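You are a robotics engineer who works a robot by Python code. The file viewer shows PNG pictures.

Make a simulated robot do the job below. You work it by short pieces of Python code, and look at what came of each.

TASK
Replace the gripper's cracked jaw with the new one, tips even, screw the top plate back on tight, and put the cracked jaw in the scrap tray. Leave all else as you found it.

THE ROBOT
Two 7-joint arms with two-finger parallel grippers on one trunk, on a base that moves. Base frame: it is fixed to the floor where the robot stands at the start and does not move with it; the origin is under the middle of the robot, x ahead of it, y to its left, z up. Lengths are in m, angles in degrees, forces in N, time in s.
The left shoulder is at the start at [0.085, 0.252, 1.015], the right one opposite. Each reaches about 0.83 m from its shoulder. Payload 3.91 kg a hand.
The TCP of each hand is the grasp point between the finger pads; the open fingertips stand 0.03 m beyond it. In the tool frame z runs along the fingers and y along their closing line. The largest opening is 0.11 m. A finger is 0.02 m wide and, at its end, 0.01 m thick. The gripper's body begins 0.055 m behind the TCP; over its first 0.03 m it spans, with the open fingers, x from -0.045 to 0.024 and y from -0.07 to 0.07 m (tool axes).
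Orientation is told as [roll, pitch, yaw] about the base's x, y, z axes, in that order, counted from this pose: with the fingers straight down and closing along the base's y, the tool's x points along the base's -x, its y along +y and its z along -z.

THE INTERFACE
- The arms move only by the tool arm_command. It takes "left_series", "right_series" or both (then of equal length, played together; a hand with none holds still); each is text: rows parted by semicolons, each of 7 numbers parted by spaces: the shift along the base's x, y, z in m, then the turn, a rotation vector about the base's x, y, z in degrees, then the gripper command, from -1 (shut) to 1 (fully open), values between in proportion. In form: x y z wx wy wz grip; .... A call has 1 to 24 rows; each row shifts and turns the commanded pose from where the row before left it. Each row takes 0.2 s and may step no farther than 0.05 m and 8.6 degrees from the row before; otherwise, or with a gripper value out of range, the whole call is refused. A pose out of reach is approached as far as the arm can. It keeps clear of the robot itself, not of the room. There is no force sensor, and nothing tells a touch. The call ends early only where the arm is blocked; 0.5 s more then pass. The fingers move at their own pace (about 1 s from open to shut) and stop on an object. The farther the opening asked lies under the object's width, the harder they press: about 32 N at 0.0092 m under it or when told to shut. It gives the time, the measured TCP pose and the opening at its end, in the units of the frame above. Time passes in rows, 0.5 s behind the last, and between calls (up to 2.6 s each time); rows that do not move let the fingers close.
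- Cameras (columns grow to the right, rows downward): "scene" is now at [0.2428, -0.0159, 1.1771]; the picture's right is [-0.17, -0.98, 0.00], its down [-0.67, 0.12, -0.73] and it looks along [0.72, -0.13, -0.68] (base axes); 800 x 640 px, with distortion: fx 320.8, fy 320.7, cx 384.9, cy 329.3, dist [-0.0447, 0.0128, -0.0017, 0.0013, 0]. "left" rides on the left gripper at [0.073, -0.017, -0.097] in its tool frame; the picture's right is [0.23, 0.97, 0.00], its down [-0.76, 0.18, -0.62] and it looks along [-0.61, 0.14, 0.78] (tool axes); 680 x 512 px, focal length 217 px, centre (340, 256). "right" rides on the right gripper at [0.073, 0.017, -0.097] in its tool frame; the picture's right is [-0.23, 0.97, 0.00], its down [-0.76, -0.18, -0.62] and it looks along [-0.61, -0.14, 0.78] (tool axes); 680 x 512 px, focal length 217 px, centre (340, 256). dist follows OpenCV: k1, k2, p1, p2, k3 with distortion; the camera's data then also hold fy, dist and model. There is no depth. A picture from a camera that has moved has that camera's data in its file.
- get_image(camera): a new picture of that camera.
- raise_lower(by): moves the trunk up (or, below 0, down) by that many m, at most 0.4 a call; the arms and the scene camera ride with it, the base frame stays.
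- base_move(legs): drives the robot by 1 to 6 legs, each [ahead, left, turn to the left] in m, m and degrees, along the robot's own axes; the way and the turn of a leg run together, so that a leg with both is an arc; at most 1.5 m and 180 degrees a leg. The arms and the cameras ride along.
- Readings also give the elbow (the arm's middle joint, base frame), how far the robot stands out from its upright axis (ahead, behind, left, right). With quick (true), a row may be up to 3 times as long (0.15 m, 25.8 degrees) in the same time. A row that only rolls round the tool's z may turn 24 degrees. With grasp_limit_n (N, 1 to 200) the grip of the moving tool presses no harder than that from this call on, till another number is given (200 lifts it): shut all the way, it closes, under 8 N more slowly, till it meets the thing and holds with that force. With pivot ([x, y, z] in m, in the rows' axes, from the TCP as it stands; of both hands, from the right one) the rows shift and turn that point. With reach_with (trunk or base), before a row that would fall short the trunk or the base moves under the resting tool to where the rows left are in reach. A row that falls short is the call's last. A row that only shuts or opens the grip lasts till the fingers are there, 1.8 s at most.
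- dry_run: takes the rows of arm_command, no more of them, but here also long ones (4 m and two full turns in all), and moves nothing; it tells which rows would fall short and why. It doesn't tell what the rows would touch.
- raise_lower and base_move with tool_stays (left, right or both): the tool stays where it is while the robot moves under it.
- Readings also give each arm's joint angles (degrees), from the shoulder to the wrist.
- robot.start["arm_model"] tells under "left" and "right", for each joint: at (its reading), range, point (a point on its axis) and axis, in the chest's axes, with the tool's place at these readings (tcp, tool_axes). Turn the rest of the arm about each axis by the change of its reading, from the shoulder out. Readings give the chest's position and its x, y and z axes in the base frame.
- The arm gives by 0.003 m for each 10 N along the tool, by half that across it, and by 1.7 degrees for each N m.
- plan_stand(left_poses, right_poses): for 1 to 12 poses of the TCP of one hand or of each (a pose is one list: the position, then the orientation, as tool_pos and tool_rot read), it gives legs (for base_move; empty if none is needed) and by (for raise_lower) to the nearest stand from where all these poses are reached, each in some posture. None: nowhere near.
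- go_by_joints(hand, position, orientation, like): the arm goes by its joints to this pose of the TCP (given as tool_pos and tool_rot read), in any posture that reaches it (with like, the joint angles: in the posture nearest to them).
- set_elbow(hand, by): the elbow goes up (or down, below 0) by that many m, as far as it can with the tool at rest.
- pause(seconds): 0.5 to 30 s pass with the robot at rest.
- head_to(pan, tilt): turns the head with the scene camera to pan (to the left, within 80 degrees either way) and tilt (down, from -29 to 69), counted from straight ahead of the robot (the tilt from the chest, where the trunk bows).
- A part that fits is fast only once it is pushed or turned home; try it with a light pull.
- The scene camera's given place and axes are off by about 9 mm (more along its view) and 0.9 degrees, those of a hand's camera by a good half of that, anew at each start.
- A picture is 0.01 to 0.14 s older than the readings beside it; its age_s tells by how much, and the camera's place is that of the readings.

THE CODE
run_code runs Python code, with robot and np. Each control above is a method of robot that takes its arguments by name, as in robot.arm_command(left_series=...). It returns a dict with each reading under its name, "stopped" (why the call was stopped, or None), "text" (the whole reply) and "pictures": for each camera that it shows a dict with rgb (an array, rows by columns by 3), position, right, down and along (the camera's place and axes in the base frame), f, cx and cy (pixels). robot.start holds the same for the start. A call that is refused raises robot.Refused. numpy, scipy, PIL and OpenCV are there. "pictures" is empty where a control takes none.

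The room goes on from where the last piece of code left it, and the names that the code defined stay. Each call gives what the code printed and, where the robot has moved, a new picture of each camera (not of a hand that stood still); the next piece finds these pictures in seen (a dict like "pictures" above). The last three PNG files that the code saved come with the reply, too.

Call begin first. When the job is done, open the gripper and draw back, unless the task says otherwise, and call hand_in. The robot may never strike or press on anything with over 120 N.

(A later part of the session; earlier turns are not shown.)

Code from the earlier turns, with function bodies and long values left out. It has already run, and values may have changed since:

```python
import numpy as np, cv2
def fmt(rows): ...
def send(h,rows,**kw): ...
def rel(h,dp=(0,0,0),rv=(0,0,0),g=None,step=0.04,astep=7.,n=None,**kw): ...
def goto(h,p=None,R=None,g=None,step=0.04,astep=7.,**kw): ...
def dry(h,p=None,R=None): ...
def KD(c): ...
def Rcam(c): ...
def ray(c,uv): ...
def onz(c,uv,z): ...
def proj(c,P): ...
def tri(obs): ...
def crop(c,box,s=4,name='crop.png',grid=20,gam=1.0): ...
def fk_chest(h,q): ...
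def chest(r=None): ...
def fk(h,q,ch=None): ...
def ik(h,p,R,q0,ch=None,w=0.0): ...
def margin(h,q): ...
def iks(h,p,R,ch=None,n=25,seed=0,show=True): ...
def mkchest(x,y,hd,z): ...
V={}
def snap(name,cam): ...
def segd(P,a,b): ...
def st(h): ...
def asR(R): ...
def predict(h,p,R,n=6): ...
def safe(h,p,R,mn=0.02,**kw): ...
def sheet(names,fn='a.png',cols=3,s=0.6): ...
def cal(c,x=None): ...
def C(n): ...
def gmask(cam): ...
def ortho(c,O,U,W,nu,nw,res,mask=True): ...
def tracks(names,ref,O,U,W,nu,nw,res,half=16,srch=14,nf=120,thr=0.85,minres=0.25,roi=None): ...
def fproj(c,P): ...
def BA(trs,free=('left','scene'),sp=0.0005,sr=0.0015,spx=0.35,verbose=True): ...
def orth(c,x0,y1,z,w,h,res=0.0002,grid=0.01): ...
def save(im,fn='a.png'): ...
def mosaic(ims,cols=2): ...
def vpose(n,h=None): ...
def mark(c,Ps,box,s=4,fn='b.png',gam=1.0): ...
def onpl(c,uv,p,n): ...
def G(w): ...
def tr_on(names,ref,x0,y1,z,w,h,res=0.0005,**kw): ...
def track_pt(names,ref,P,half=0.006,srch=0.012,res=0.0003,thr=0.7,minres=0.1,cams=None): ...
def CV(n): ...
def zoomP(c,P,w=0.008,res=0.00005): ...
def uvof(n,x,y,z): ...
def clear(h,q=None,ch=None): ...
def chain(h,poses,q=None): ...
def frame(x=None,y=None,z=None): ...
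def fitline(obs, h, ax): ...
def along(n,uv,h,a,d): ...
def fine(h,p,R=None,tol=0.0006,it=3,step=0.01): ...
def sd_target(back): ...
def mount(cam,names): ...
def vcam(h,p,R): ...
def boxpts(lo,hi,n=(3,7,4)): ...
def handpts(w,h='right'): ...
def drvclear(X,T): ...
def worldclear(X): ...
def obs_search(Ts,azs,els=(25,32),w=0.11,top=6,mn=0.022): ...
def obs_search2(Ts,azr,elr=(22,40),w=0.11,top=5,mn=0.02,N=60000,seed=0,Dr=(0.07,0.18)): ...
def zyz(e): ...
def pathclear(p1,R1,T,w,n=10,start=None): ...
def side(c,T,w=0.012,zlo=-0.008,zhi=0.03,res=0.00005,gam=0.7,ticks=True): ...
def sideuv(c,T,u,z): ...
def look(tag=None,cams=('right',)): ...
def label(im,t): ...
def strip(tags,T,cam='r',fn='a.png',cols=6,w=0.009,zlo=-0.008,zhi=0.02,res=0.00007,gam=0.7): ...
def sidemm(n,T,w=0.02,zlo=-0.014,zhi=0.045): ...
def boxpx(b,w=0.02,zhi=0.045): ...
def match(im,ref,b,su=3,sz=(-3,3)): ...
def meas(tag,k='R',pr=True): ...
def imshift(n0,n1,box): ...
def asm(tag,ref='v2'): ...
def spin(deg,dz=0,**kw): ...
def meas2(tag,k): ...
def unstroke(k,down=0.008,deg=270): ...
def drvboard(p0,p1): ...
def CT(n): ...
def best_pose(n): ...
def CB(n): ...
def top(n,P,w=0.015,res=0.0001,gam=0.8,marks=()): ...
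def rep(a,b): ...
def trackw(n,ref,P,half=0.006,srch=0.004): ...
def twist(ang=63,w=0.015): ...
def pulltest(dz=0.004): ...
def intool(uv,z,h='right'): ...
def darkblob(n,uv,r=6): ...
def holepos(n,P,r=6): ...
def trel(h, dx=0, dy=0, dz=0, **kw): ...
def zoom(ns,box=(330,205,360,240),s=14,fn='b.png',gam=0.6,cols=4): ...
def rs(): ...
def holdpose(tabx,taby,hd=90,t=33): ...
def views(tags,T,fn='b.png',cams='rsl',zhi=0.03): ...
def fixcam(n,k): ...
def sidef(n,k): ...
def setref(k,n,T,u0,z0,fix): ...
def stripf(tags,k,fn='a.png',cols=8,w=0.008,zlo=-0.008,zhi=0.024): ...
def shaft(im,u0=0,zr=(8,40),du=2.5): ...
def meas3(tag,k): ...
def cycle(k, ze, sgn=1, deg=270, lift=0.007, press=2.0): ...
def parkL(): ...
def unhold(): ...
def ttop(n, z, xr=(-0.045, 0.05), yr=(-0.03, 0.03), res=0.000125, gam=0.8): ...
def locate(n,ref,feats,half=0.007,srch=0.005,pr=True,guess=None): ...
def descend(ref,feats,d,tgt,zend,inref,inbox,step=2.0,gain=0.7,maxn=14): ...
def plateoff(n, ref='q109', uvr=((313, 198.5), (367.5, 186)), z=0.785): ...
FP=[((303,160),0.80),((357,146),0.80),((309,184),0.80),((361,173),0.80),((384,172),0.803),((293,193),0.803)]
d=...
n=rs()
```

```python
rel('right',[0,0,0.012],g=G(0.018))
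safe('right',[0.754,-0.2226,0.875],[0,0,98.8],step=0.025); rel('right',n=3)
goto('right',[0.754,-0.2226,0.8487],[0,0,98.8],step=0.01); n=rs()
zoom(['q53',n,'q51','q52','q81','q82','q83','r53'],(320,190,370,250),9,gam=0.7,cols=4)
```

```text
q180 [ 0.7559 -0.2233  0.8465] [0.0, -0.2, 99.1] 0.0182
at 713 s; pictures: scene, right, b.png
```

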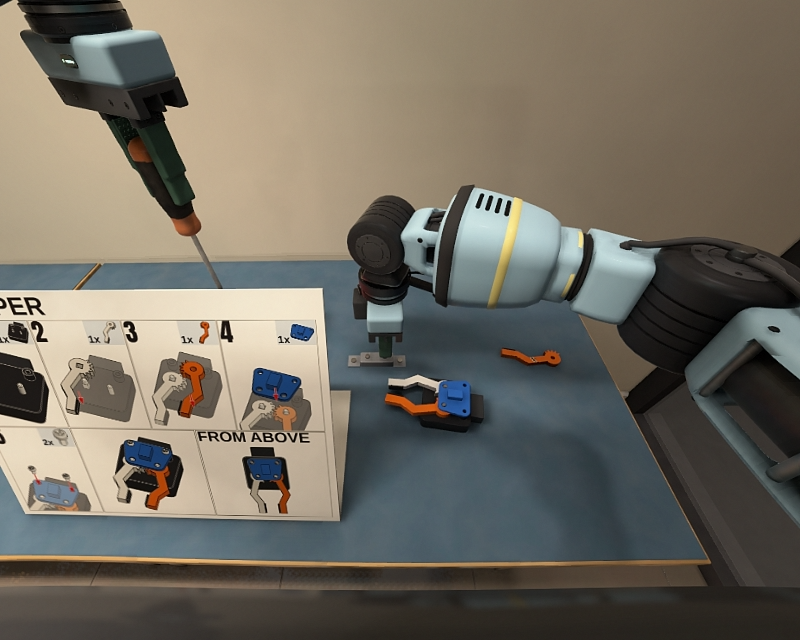

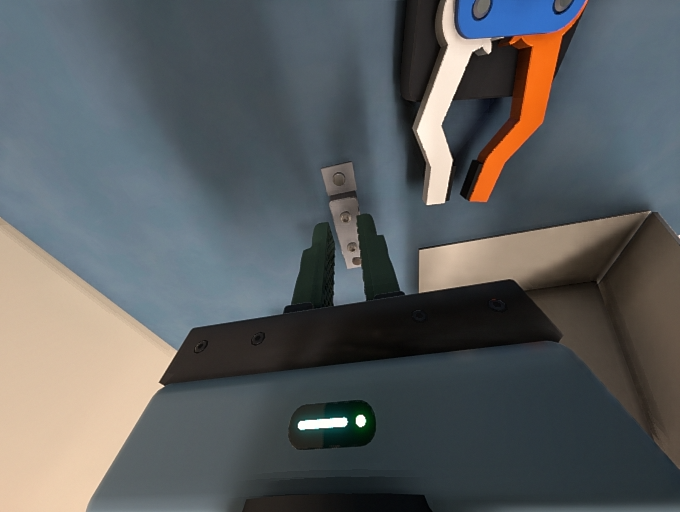

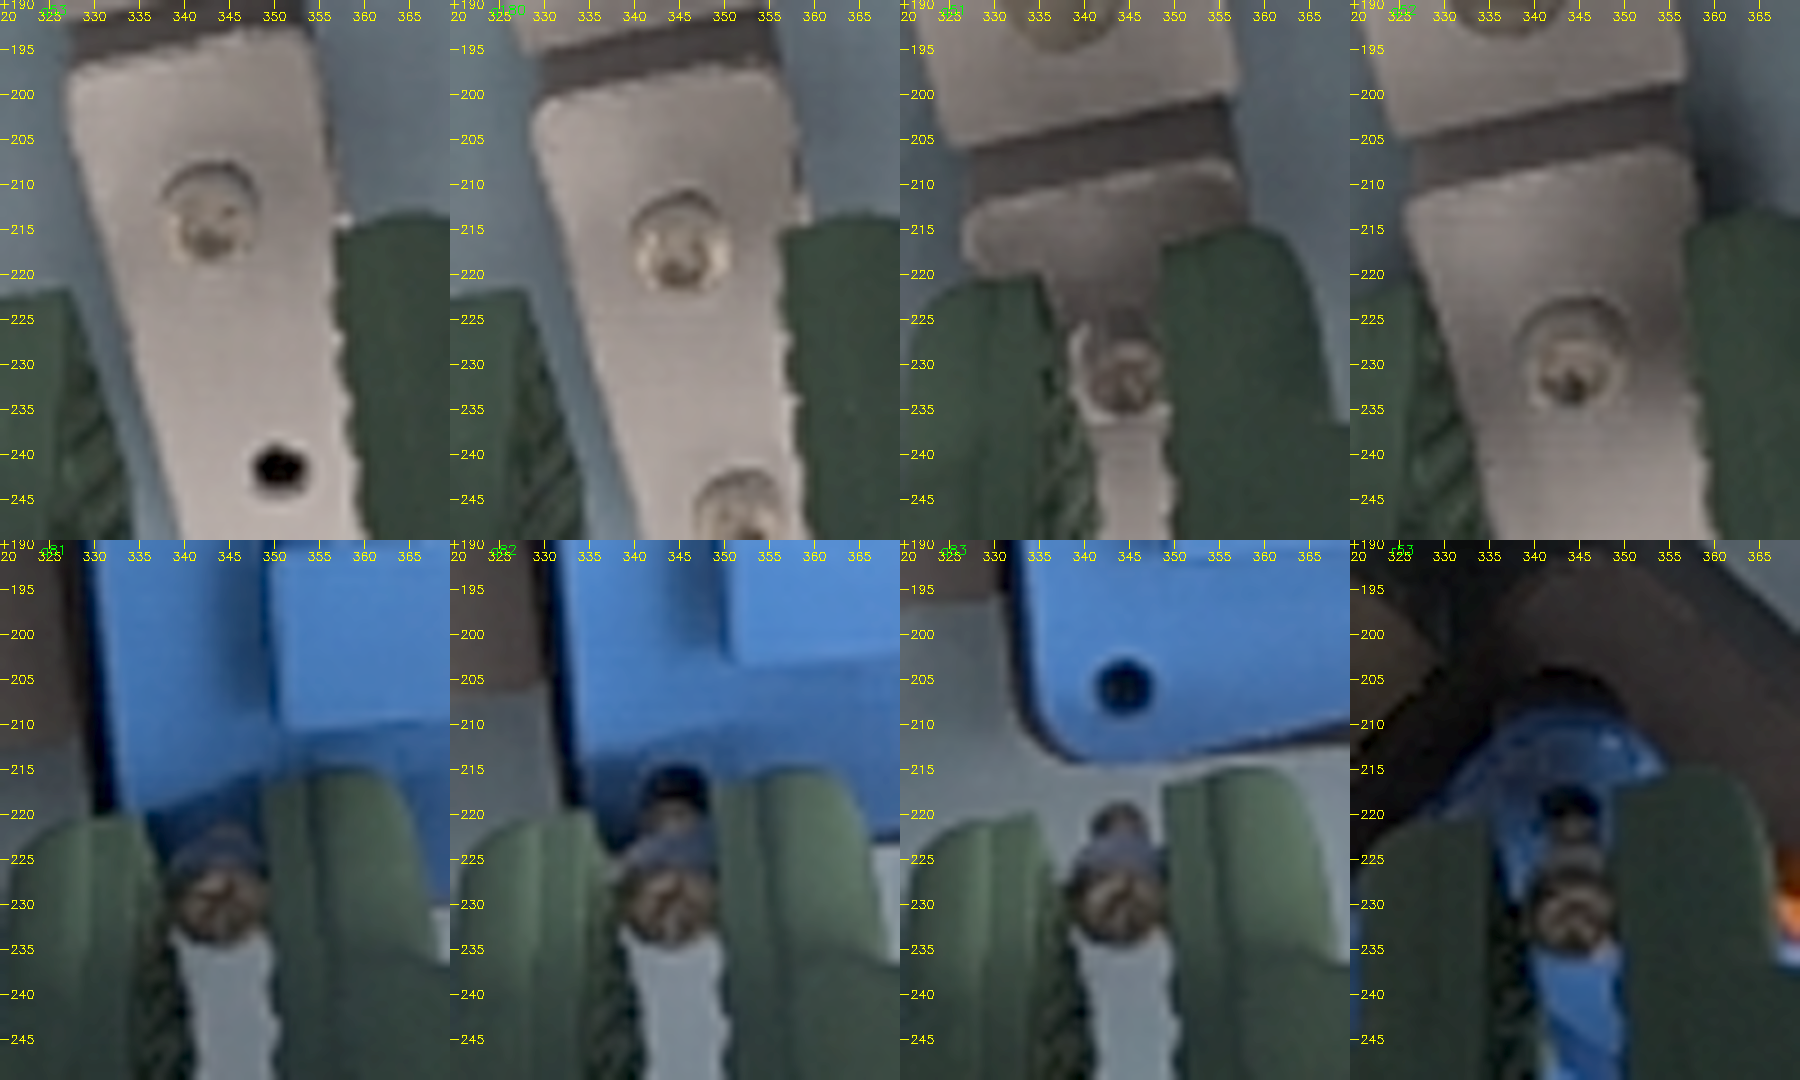

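```python
FH1=[((329,211),0.792),((355,208),0.792),((344.3,230),0.799),((336,187),0.786),((326,203),0.784)]
locate('q53','q52',FH1,half=0.004); d,dr=locate(n,'q52',FH1,half=0.004)
rel('right',[-d[0]/1000,-d[1]/1000-0.0003,-0.012],step=0.005); n=rs(); d,dr=locate(n,'q52',FH1,half=0.004)
rel('right',[-d[0]*0.0008,-(d[1]+0.4)*0.0008,-(d[2]-3)/1000],step=0.004); n=rs(); d,dr=locate(n,'q52',FH1,half=0.004)
zoom(['q52',n],(320,180,370,250),11,gam=0.7,cols=4)
```

```text
q53 offset mm [-0.79 -0.27 24.11] rot [ 0.01 -0.01  0.09] n 4 rms px 0.14
q180 offset mm [ 0.82 -2.62 22.06] rot [0.33 0.17 0.18] n 4 rms px 0.18
q181 [ 0.7536 -0.2207  0.8335] [0.0, -0.1, 99.1] 0.0182
q181 offset mm [-0.74  0.7   9.31] rot [0.24 0.14 0.79] n 5 rms px 0.24
q182 [ 0.754  -0.2218  0.8282] [0.0, -0.1, 99.1] 0.0182
q182 offset mm [-0.41  0.22  3.96] rot [0.24 0.16 0.55] n 5 rms px 0.09
at 715 s; pictures: scene, right, b.png
```

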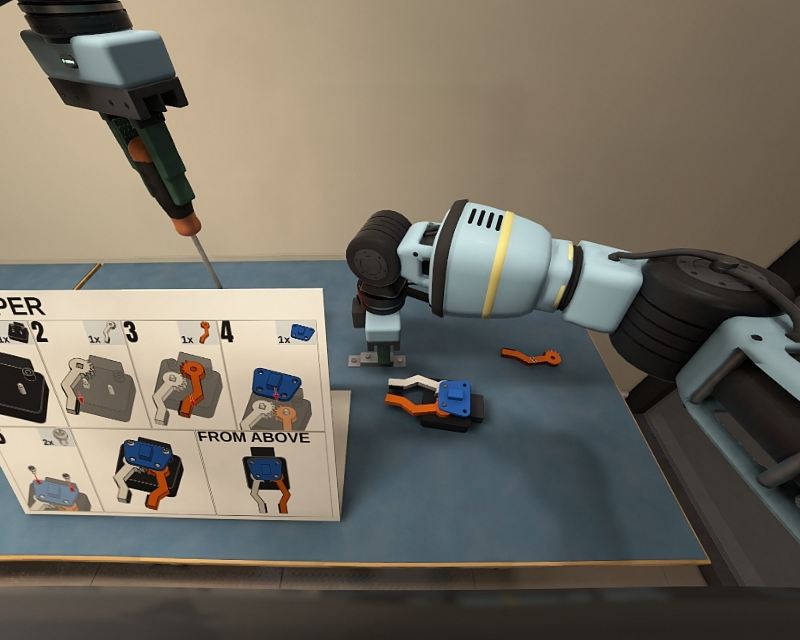

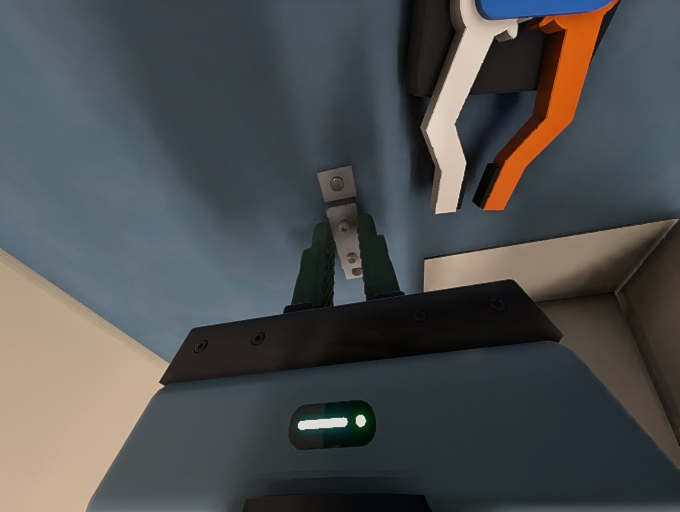

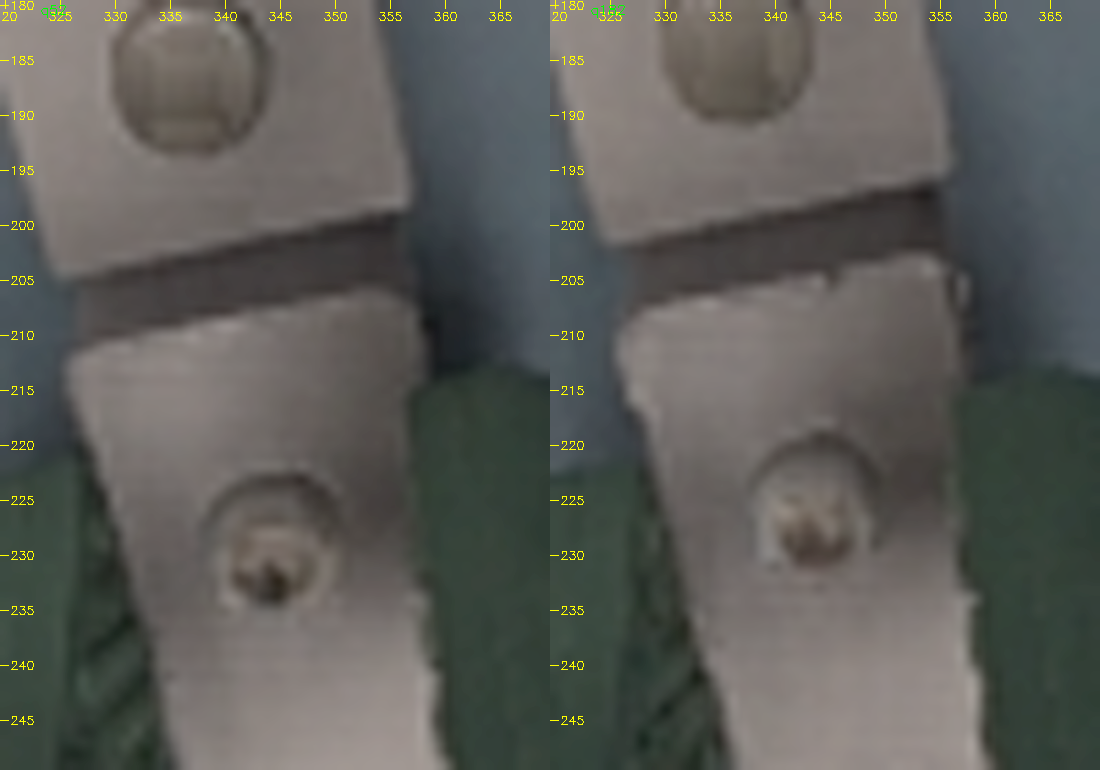

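```python
rel('right',[0.0004,-0.0003,-0.0031],step=0.002); n=rs(); d,dr=locate(n,'q52',FH1,half=0.004)
if abs(d[0])>0.35 or abs(d[2]-0.7)>0.6:
    rel('right',[-d[0]*0.0008,-d[1]*0.0006,-(d[2]-0.7)*0.0008]); n=rs(); d,dr=locate(n,'q52',FH1,half=0.004)
n0=n
rel('right',g=-1,n=1,grasp_limit_n=10); rel('right',n=4); n1=rs()
rel('right',[0,0,0.008],step=0.002); n2=rs(); rel('right',[0,0,0.02],step=0.006); n3=rs()
zoom([n0,n1,n2,n3,'q83'],(325,205,365,245),10,gam=0.7,cols=5)
```

```text
q183 [ 0.7548 -0.2203  0.8253] [0.0, -0.1, 99.1] 0.0182
q183 offset mm [-0.05  0.2   1.49] rot [0.26 0.07 0.21] n 5 rms px 0.17
q184 [ 0.7541 -0.2211  0.8251] [0.0, -0.1, 99.1] 0.0182
q184 offset mm [ 0.09 -0.42  0.66] rot [0.28 0.15 0.01] n 5 rms px 0.05
q185 [ 0.7543 -0.221   0.8252] [0.0, -0.1, 99.1] 0.0077
q186 [ 0.7542 -0.2217  0.8321] [0.0, -0.1, 99.1] 0.0077
q187 [ 0.754  -0.2219  0.8532] [0.0, -0.2, 99.0] 0.0077
at 720 s; pictures: scene, right, b.png
```

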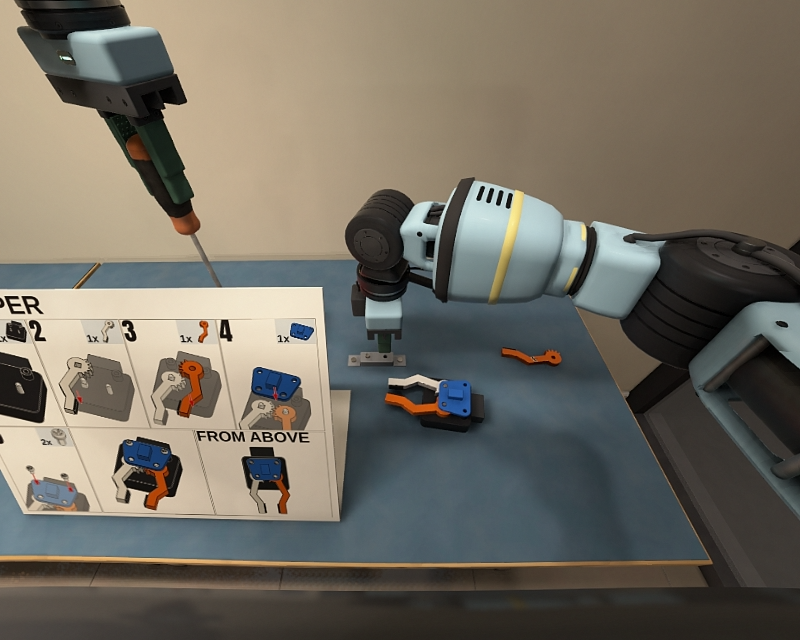

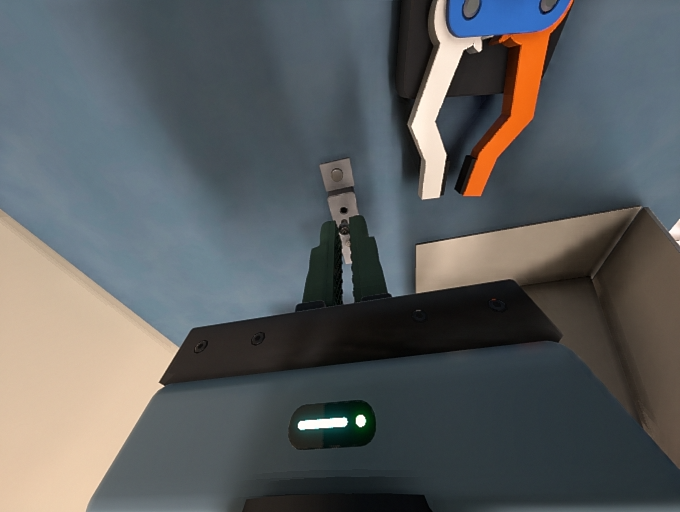

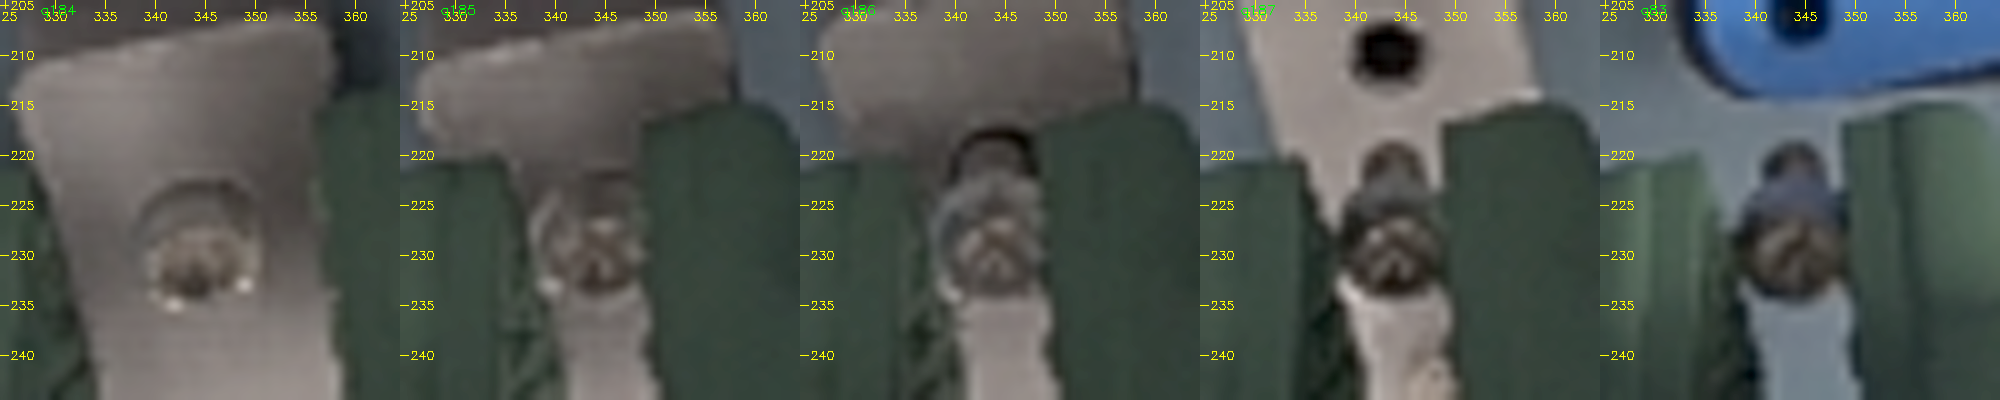

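```python
INS=n3
rel('right',[0,0,0.032],step=0.015)
safe('right',[0.6995,-0.356,0.884],[0,0,8.3],step=0.02); rel('right',n=2); n=rs()
zoom(['q81','q83',n],(295,150,415,260),5,gam=0.6,cols=3)
```

```text
q188 [ 0.702  -0.3554  0.884 ] [-0.2, 0.3, 8.1] 0.0077
at 724 s; pictures: scene, right, b.png
```

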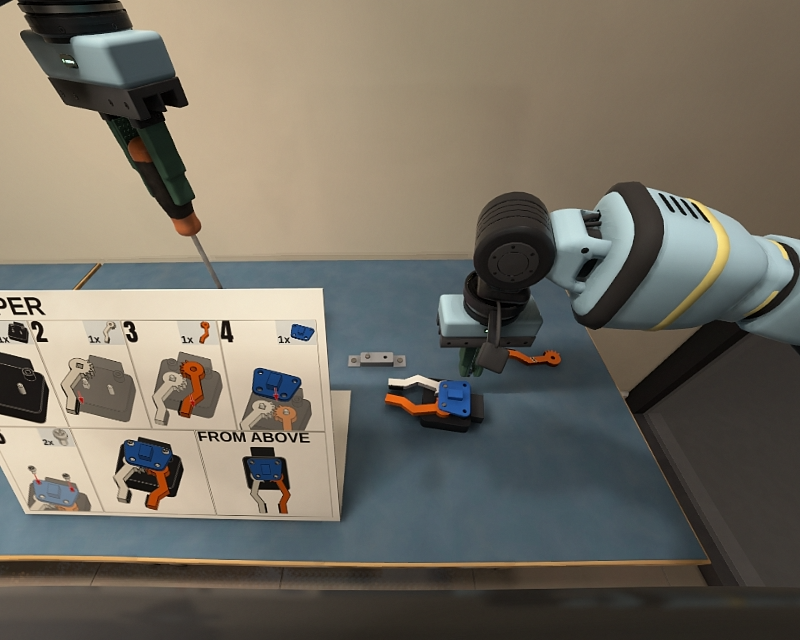

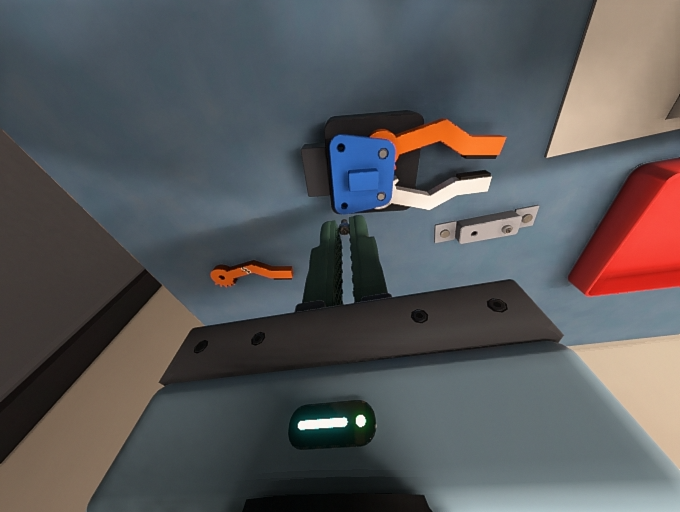

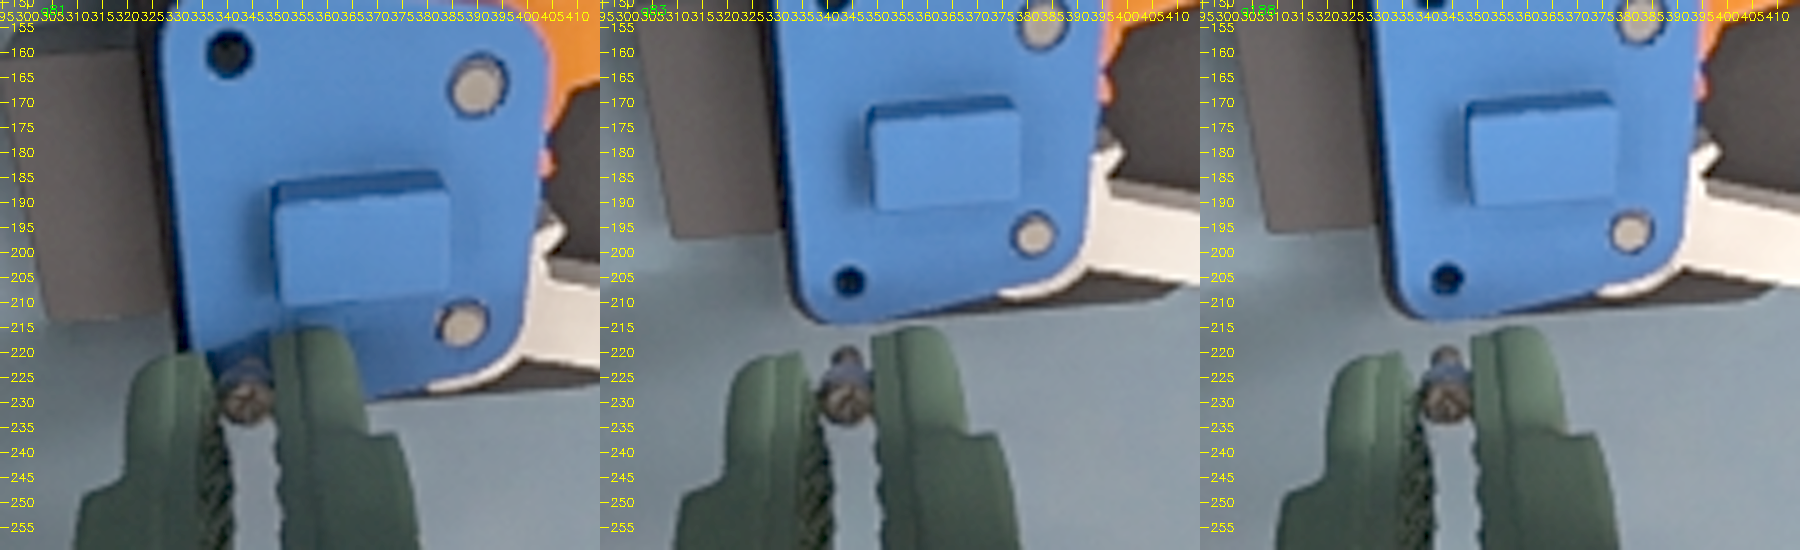

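```python
FB=[((340.3,160),0.8187),((390,166.5),0.8187),((387,214.5),0.8187),((350,188),0.825),((383,186),0.825),((329,153),0.8187)]
for k in ['q82','q83']: locate(k,'q81',FB,half=0.005)
print('screw vs q83',imshift('q83',n,(339,217,349,236)))
d,dr=locate(n,'q81',FB,half=0.005)
for zt in (14,8,6,6):
    rel('right',[-d[0]*0.0008,-d[1]*0.0008,-(d[2]-zt)/1000],step=0.005); n=rs(); d,dr=locate(n,'q81',FB,half=0.005)
    if zt==6 and np.abs(d[:2]).max()<0.25: break
zoom(['q82',n],(330,205,360,240),20,gam=0.6,cols=3)
```

```text
q82 offset mm [-0.41 -0.48 11.32] rot [-0.08  0.1   0.07] n 6 rms px 0.09
q83 offset mm [ 0.27 -0.53 30.19] rot [-0.05  0.03  0.02] n 6 rms px 0.09
screw vs q83 [-0.08 -0.34]
q188 offset mm [ 1.24  0.1  30.51] rot [-0.31  0.47  0.05] n 6 rms px 0.14
q189 [ 0.7003 -0.3552  0.867 ] [-0.1, -0.2, 8.2] 0.0077
q189 offset mm [ 0.19  0.26 13.39] rot [-0.13 -0.03  0.29] n 6 rms px 0.11
q190 [ 0.7004 -0.3549  0.8618] [-0.1, -0.2, 8.2] 0.0077
q190 offset mm [0.2  0.17 8.51] rot [-0.16  0.04  0.27] n 6 rms px 0.11
q191 [ 0.7007 -0.3558  0.8589] [-0.1, -0.2, 8.2] 0.0077
q191 offset mm [0.18 0.02 5.2 ] rot [-0.15  0.01  0.21] n 6 rms px 0.13
at 727 s; pictures: scene, right, b.png
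```

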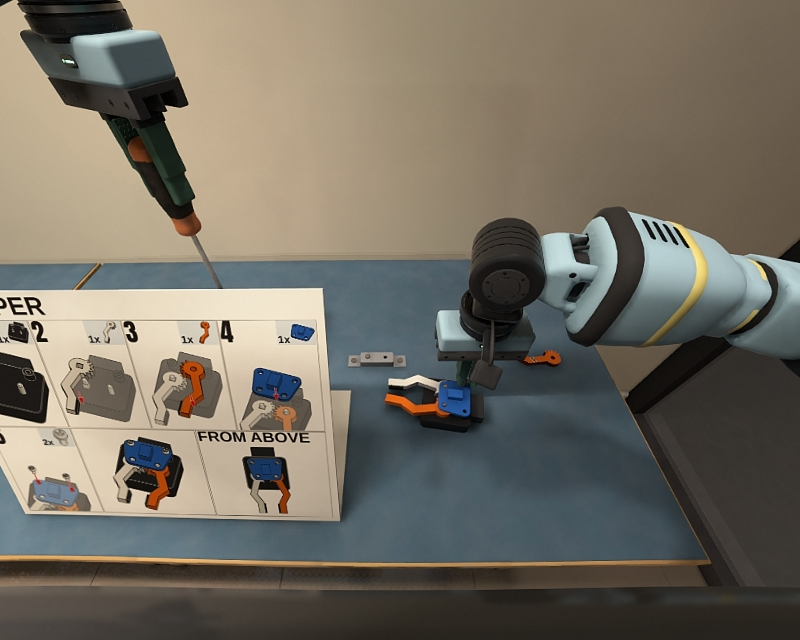

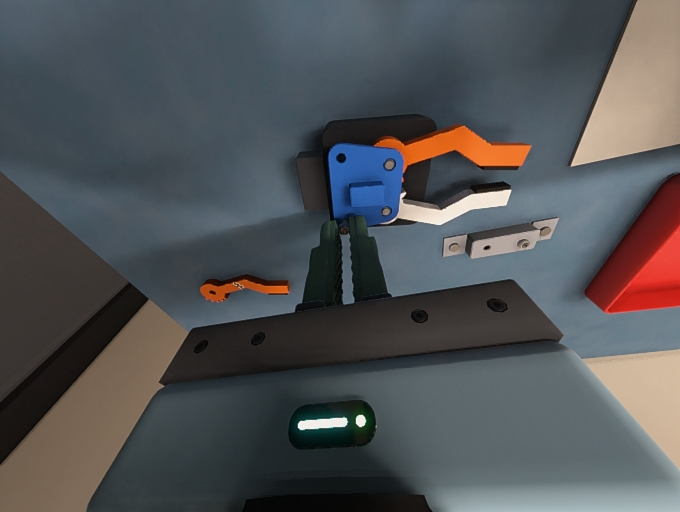

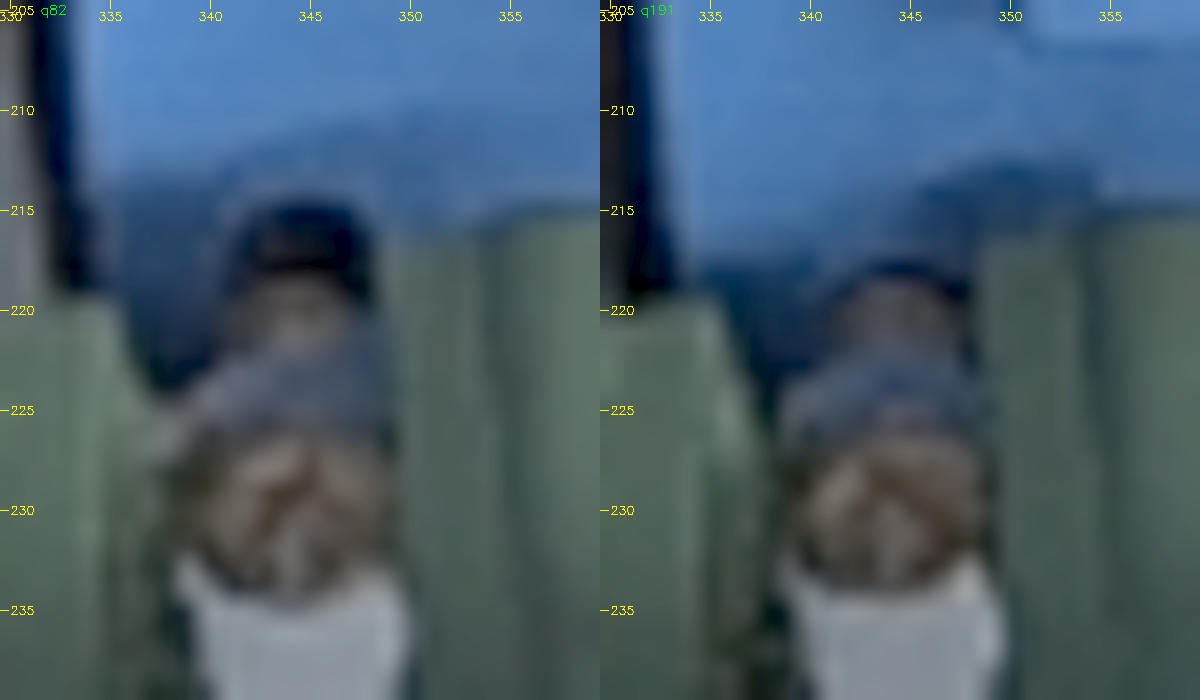

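```python
INS=n; L=[n]; stall=0
for i in range(7):
    dz=min(1.3,d[2]+0.6); g=0.5 if d[2]>3.5 else 0
    rel('right',[-d[0]*0.001*g,-d[1]*0.001*g,-dz/1000]); n=rs(); L.append(n); d2,dr=locate(n,'q81',FB,half=0.005)
    sh=imshift(INS,n,(338,225,350,236)); print('    in hand',sh)
    stall=stall+1 if d[2]-d2[2]<0.3*dz else 0; d=d2
    if sh is None or np.abs(sh).max()>0.6 or stall>=2 or d[2]<0.0: break
zoom(L+['q81'],(330,210,360,240),12,gam=0.6,cols=5)
```

```text
q192 [ 0.6999 -0.3562  0.8583] [-0.1, -0.2, 8.2] 0.0077
q192 offset mm [-0.67  0.04  4.13] rot [-0.17  0.01  0.22] n 6 rms px 0.13
    in hand [-0.08  0.16]
q193 [ 0.7008 -0.3571  0.8562] [-0.1, -0.2, 8.2] 0.0077
q193 offset mm [ 0.4  -0.56  2.84] rot [-0.15 -0.01  0.37] n 6 rms px 0.16
    in hand [-0.23  0.07]
q194 [ 0.7009 -0.3563  0.8545] [-0.1, -0.2, 8.2] 0.0077
q194 offset mm [-0.23  0.3   0.61] rot [-0.14  0.   -0.04] n 6 rms px 0.11
    in hand [-0.38 -0.11]
q195 [ 0.7006 -0.3567  0.8538] [-0.1, -0.2, 8.2] 0.0076
q195 offset mm [-0.12  0.37 -0.1 ] rot [-0.15  0.01  0.35] n 6 rms px 0.14
    in hand [-0.42 -0.25]
at 729 s; pictures: scene, right, b.png
```

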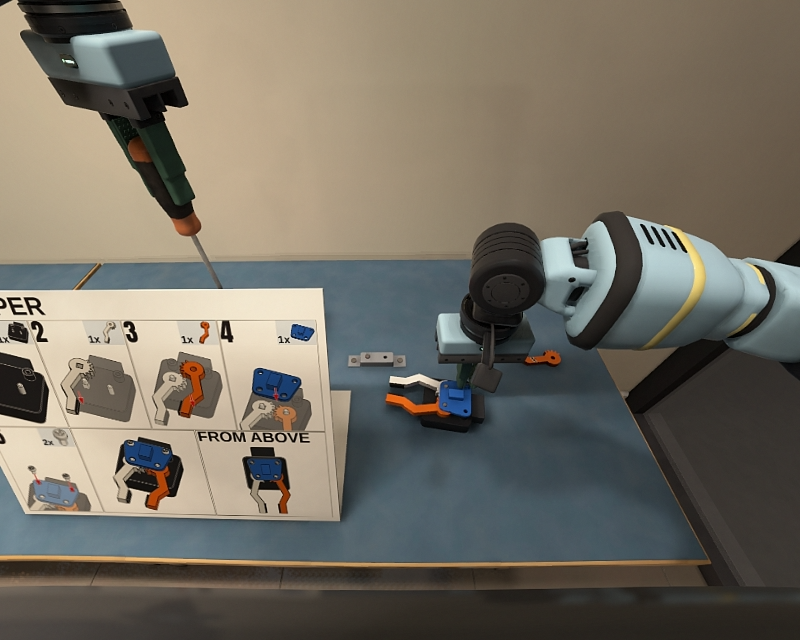

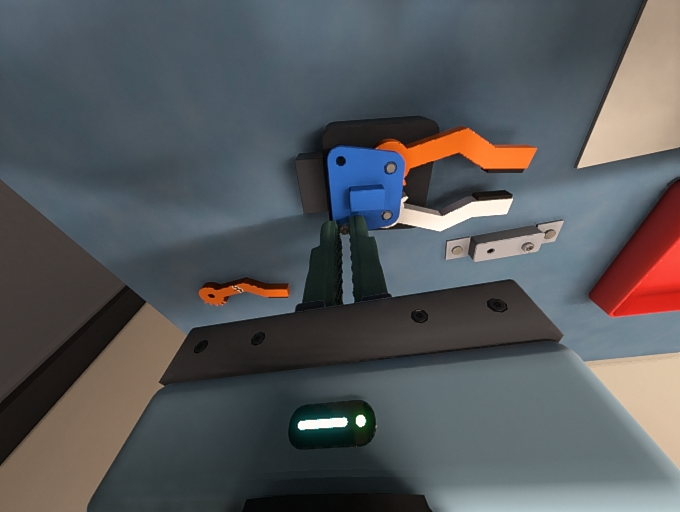

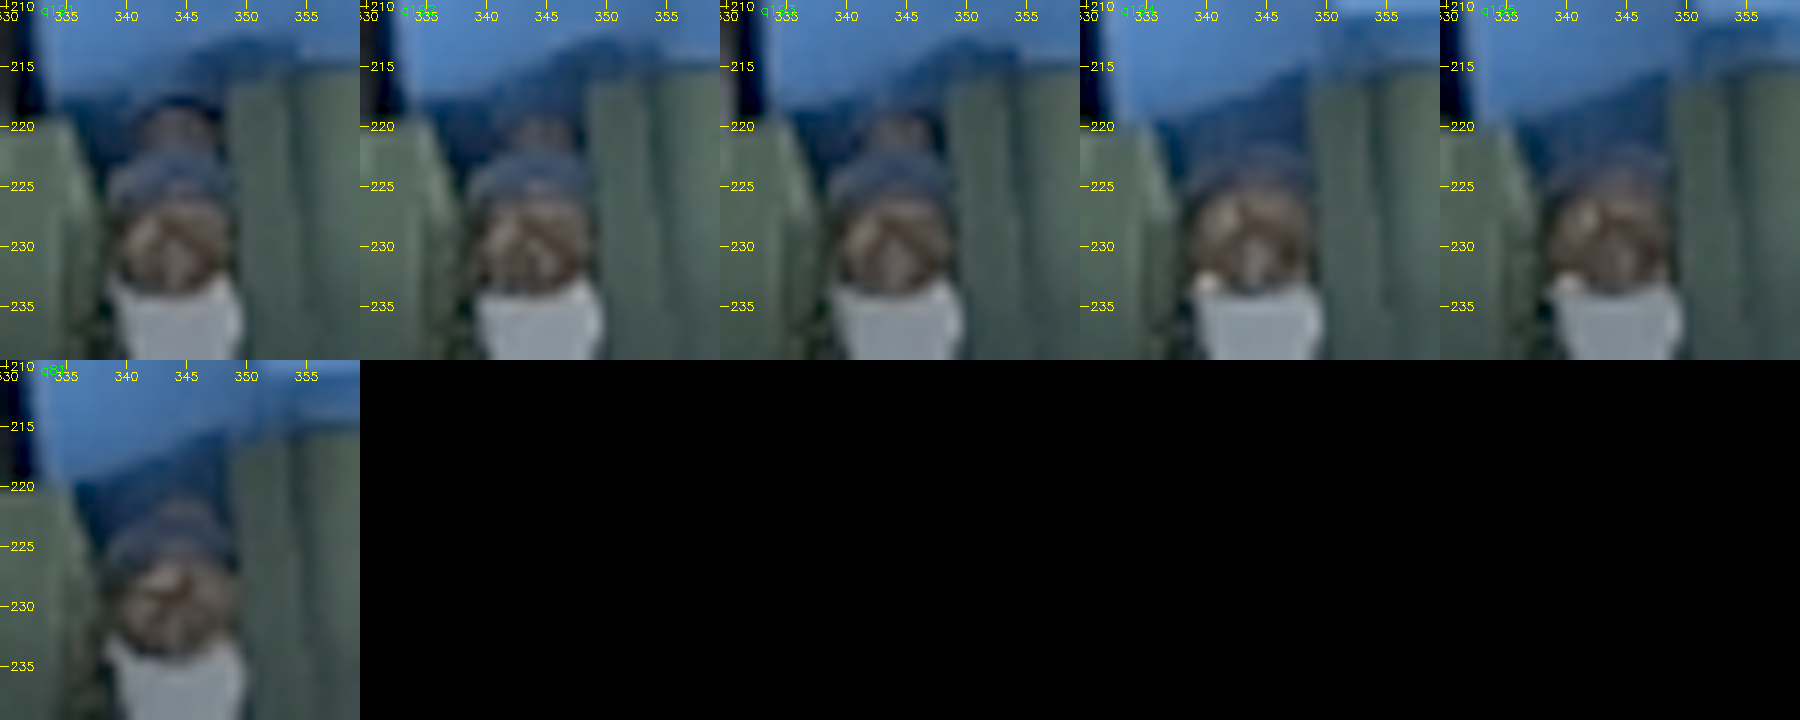

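```python
t=look(cams=('right','scene'))
zoom(['q193','q194','q195','q81'],(334,214,354,238),22,gam=0.5,cols=4)
zoom([t+'s'],(440,365,490,415),16,fn='a.png',gam=0.5,cols=1)
print([k for k in V if V[k]['cam']=='scene'][-30:])
```

```text
['v2s', 'v11s', 'v12s', 'v13s', 'v14s', 'v15s', 'v16s', 'v17s', 'v18s', 'v19s', 'v20s', 'v21s', 'v22s', 'v23s', 'v24s', 'v25s', 'v27s', 'v46s', 's13', 's14', 's15', 'sA', 'sB', 's16', 'v54s', 'v55s', 's1', 's2', 's3', 'v196s']
at 729 s; pictures: b.png, a.png
```

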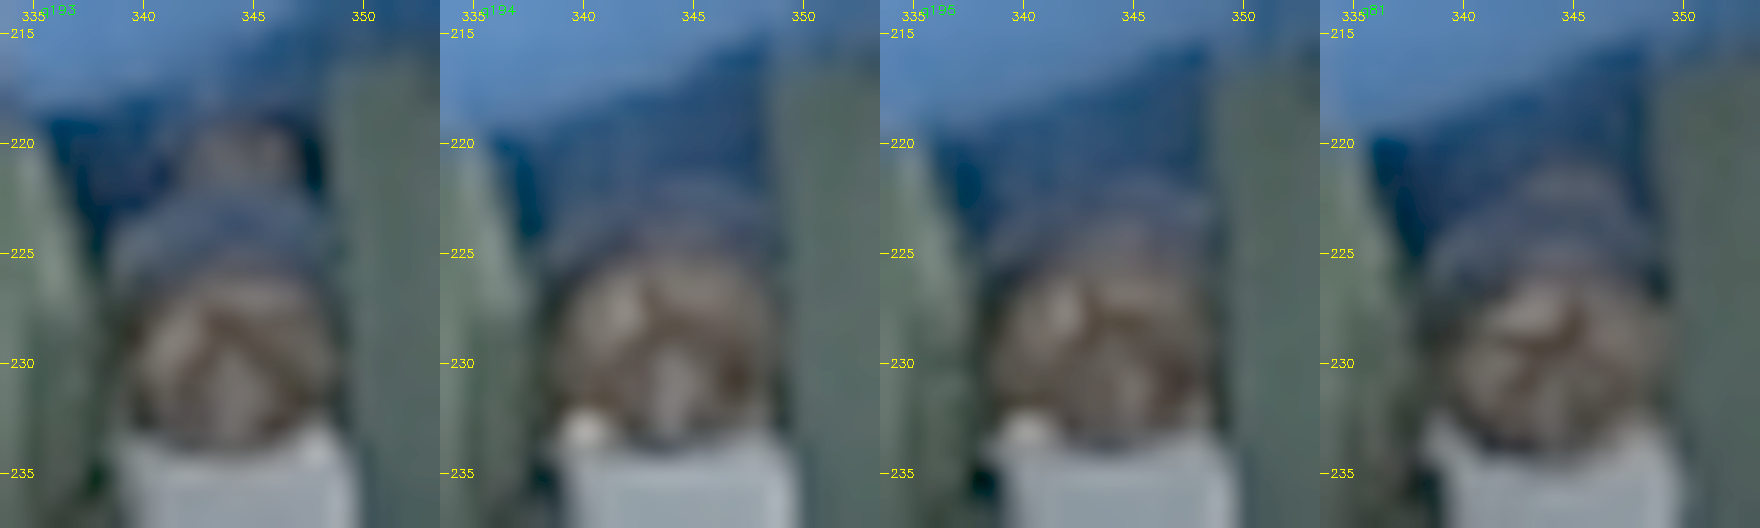

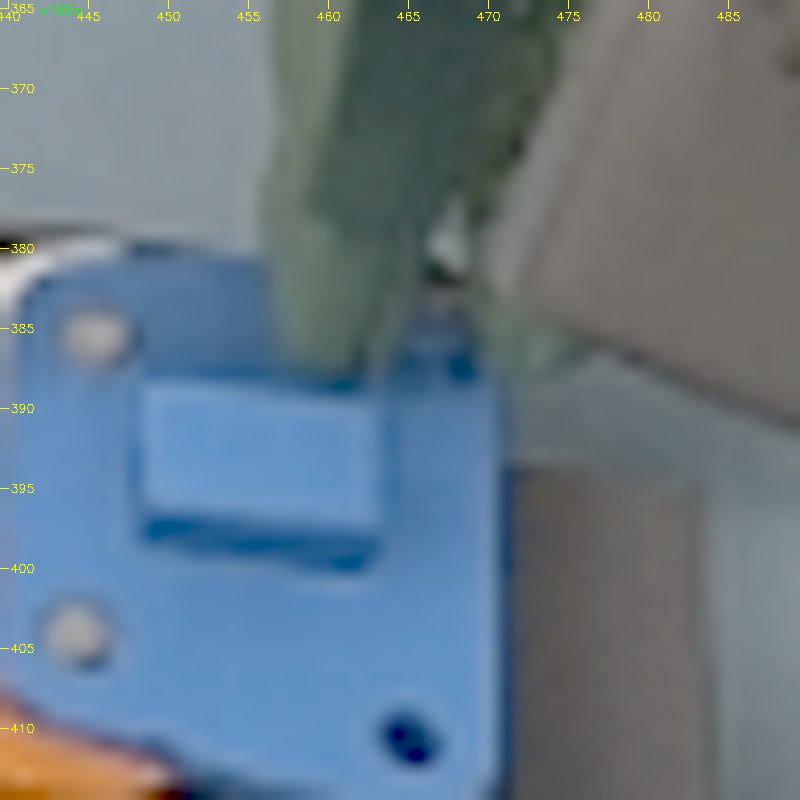

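```python
save(mosaic([top(k,[0.68,-0.31,0.812],w=0.075,res=0.00025) for k in ['q191','q192','q193','q194','q195','q81']],3),'a.png')
```

```text
at 729 s; pictures: a.png
```

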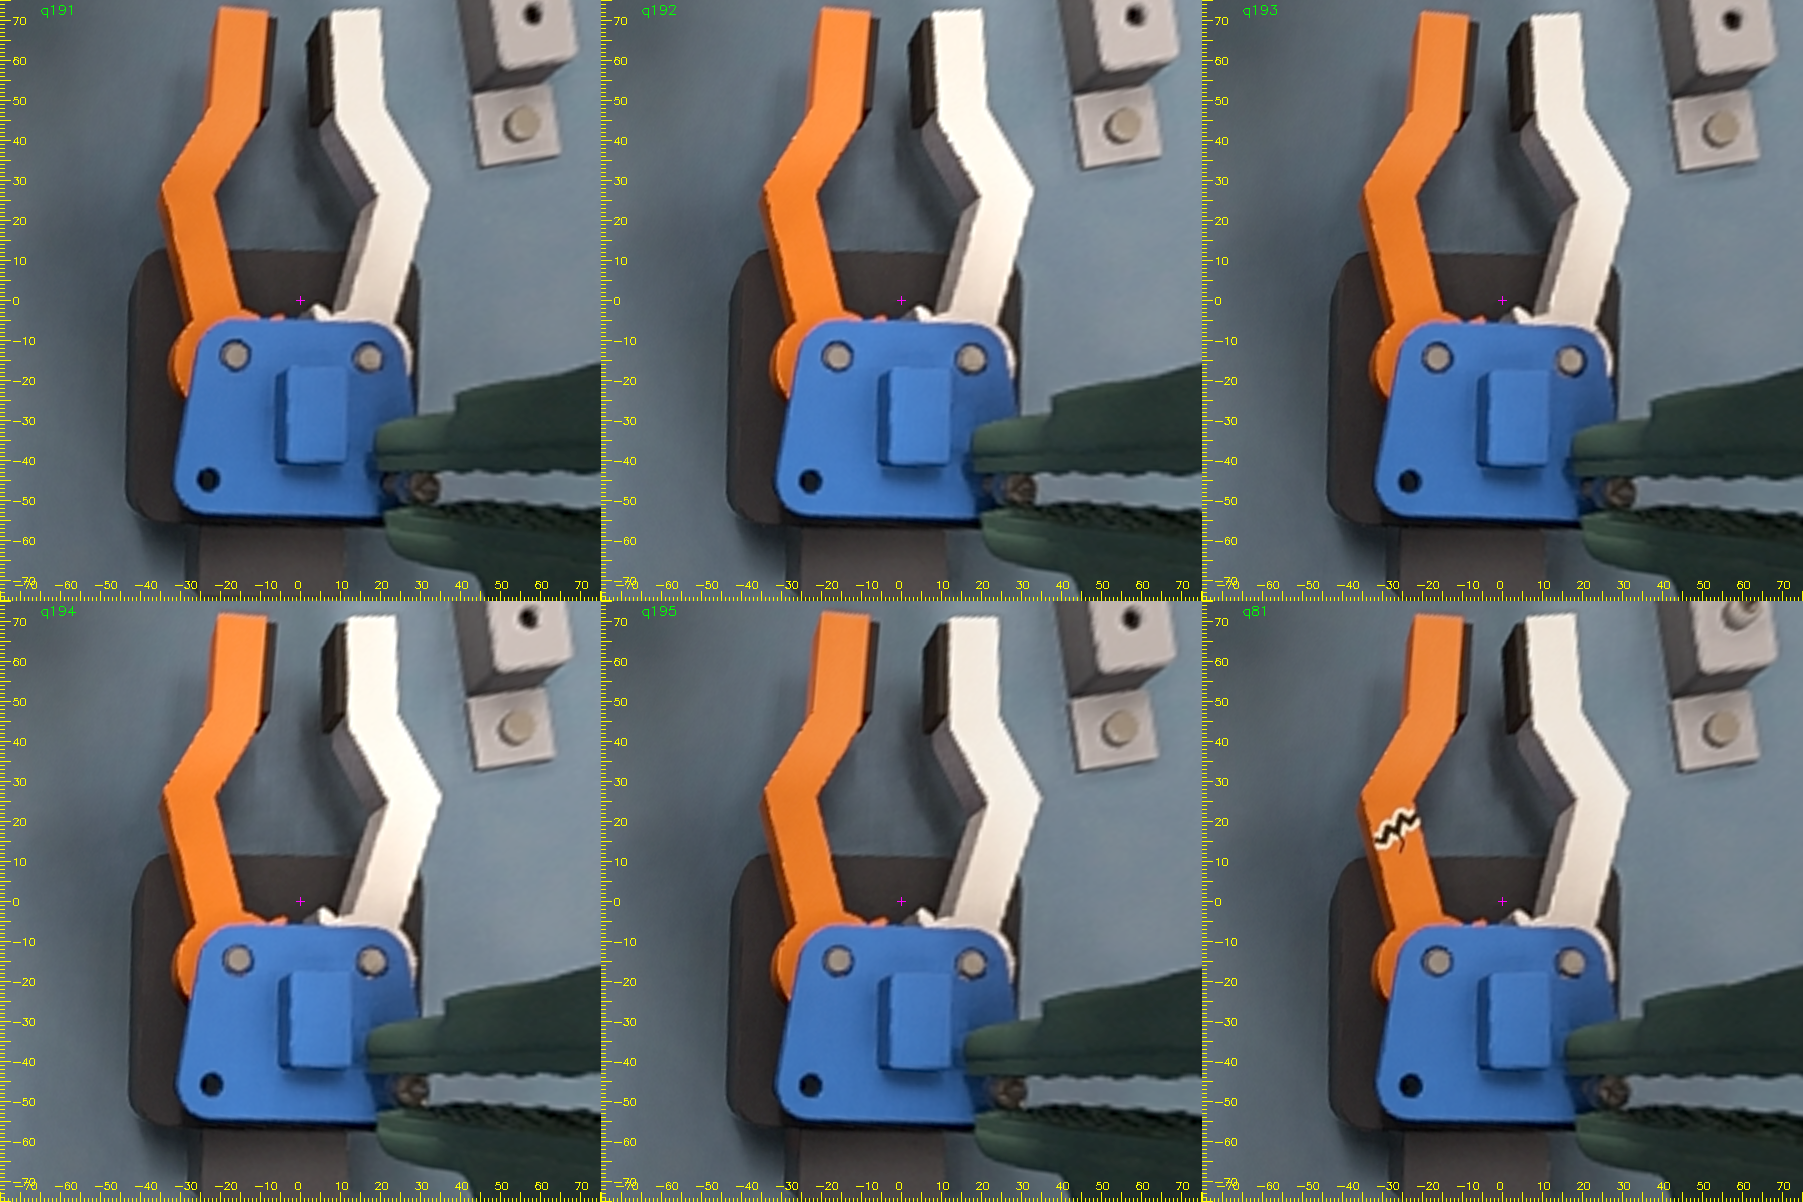

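```python
L=['q195']
for dz in (1.5,1.5,2,3):
    rel('right',[0,0,dz/1000]); n=rs(); L.append(n); d,dr=locate(n,'q81',FB,half=0.005)
zoom(L+['q190'],(334,212,354,238),15,gam=0.5,cols=6)
```

```text
q197 [ 0.7001 -0.3563  0.8548] [-0.1, -0.2, 8.2] 0.0076
q197 offset mm [-0.18  0.35  0.59] rot [-0.13  0.03  0.26] n 6 rms px 0.12
q198 [ 0.6997 -0.3562  0.8567] [-0.1, -0.2, 8.2] 0.0077
q198 offset mm [-0.32  0.31  1.38] rot [-0.17  0.03 -0.09] n 6 rms px 0.11
q199 [ 0.7002 -0.3543  0.858 ] [-0.1, -0.2, 8.2] 0.0077
q199 offset mm [-0.5   0.31  2.26] rot [-0.13 -0.04 -0.19] n 6 rms px 0.16
q200 [ 0.6998 -0.3567  0.8616] [-0.2, -0.2, 8.2] 0.0077
q200 offset mm [-1.03  0.29  4.76] rot [-0.21 -0.06 -0.11] n 6 rms px 0.45
at 731 s; pictures: scene, right, b.png
```

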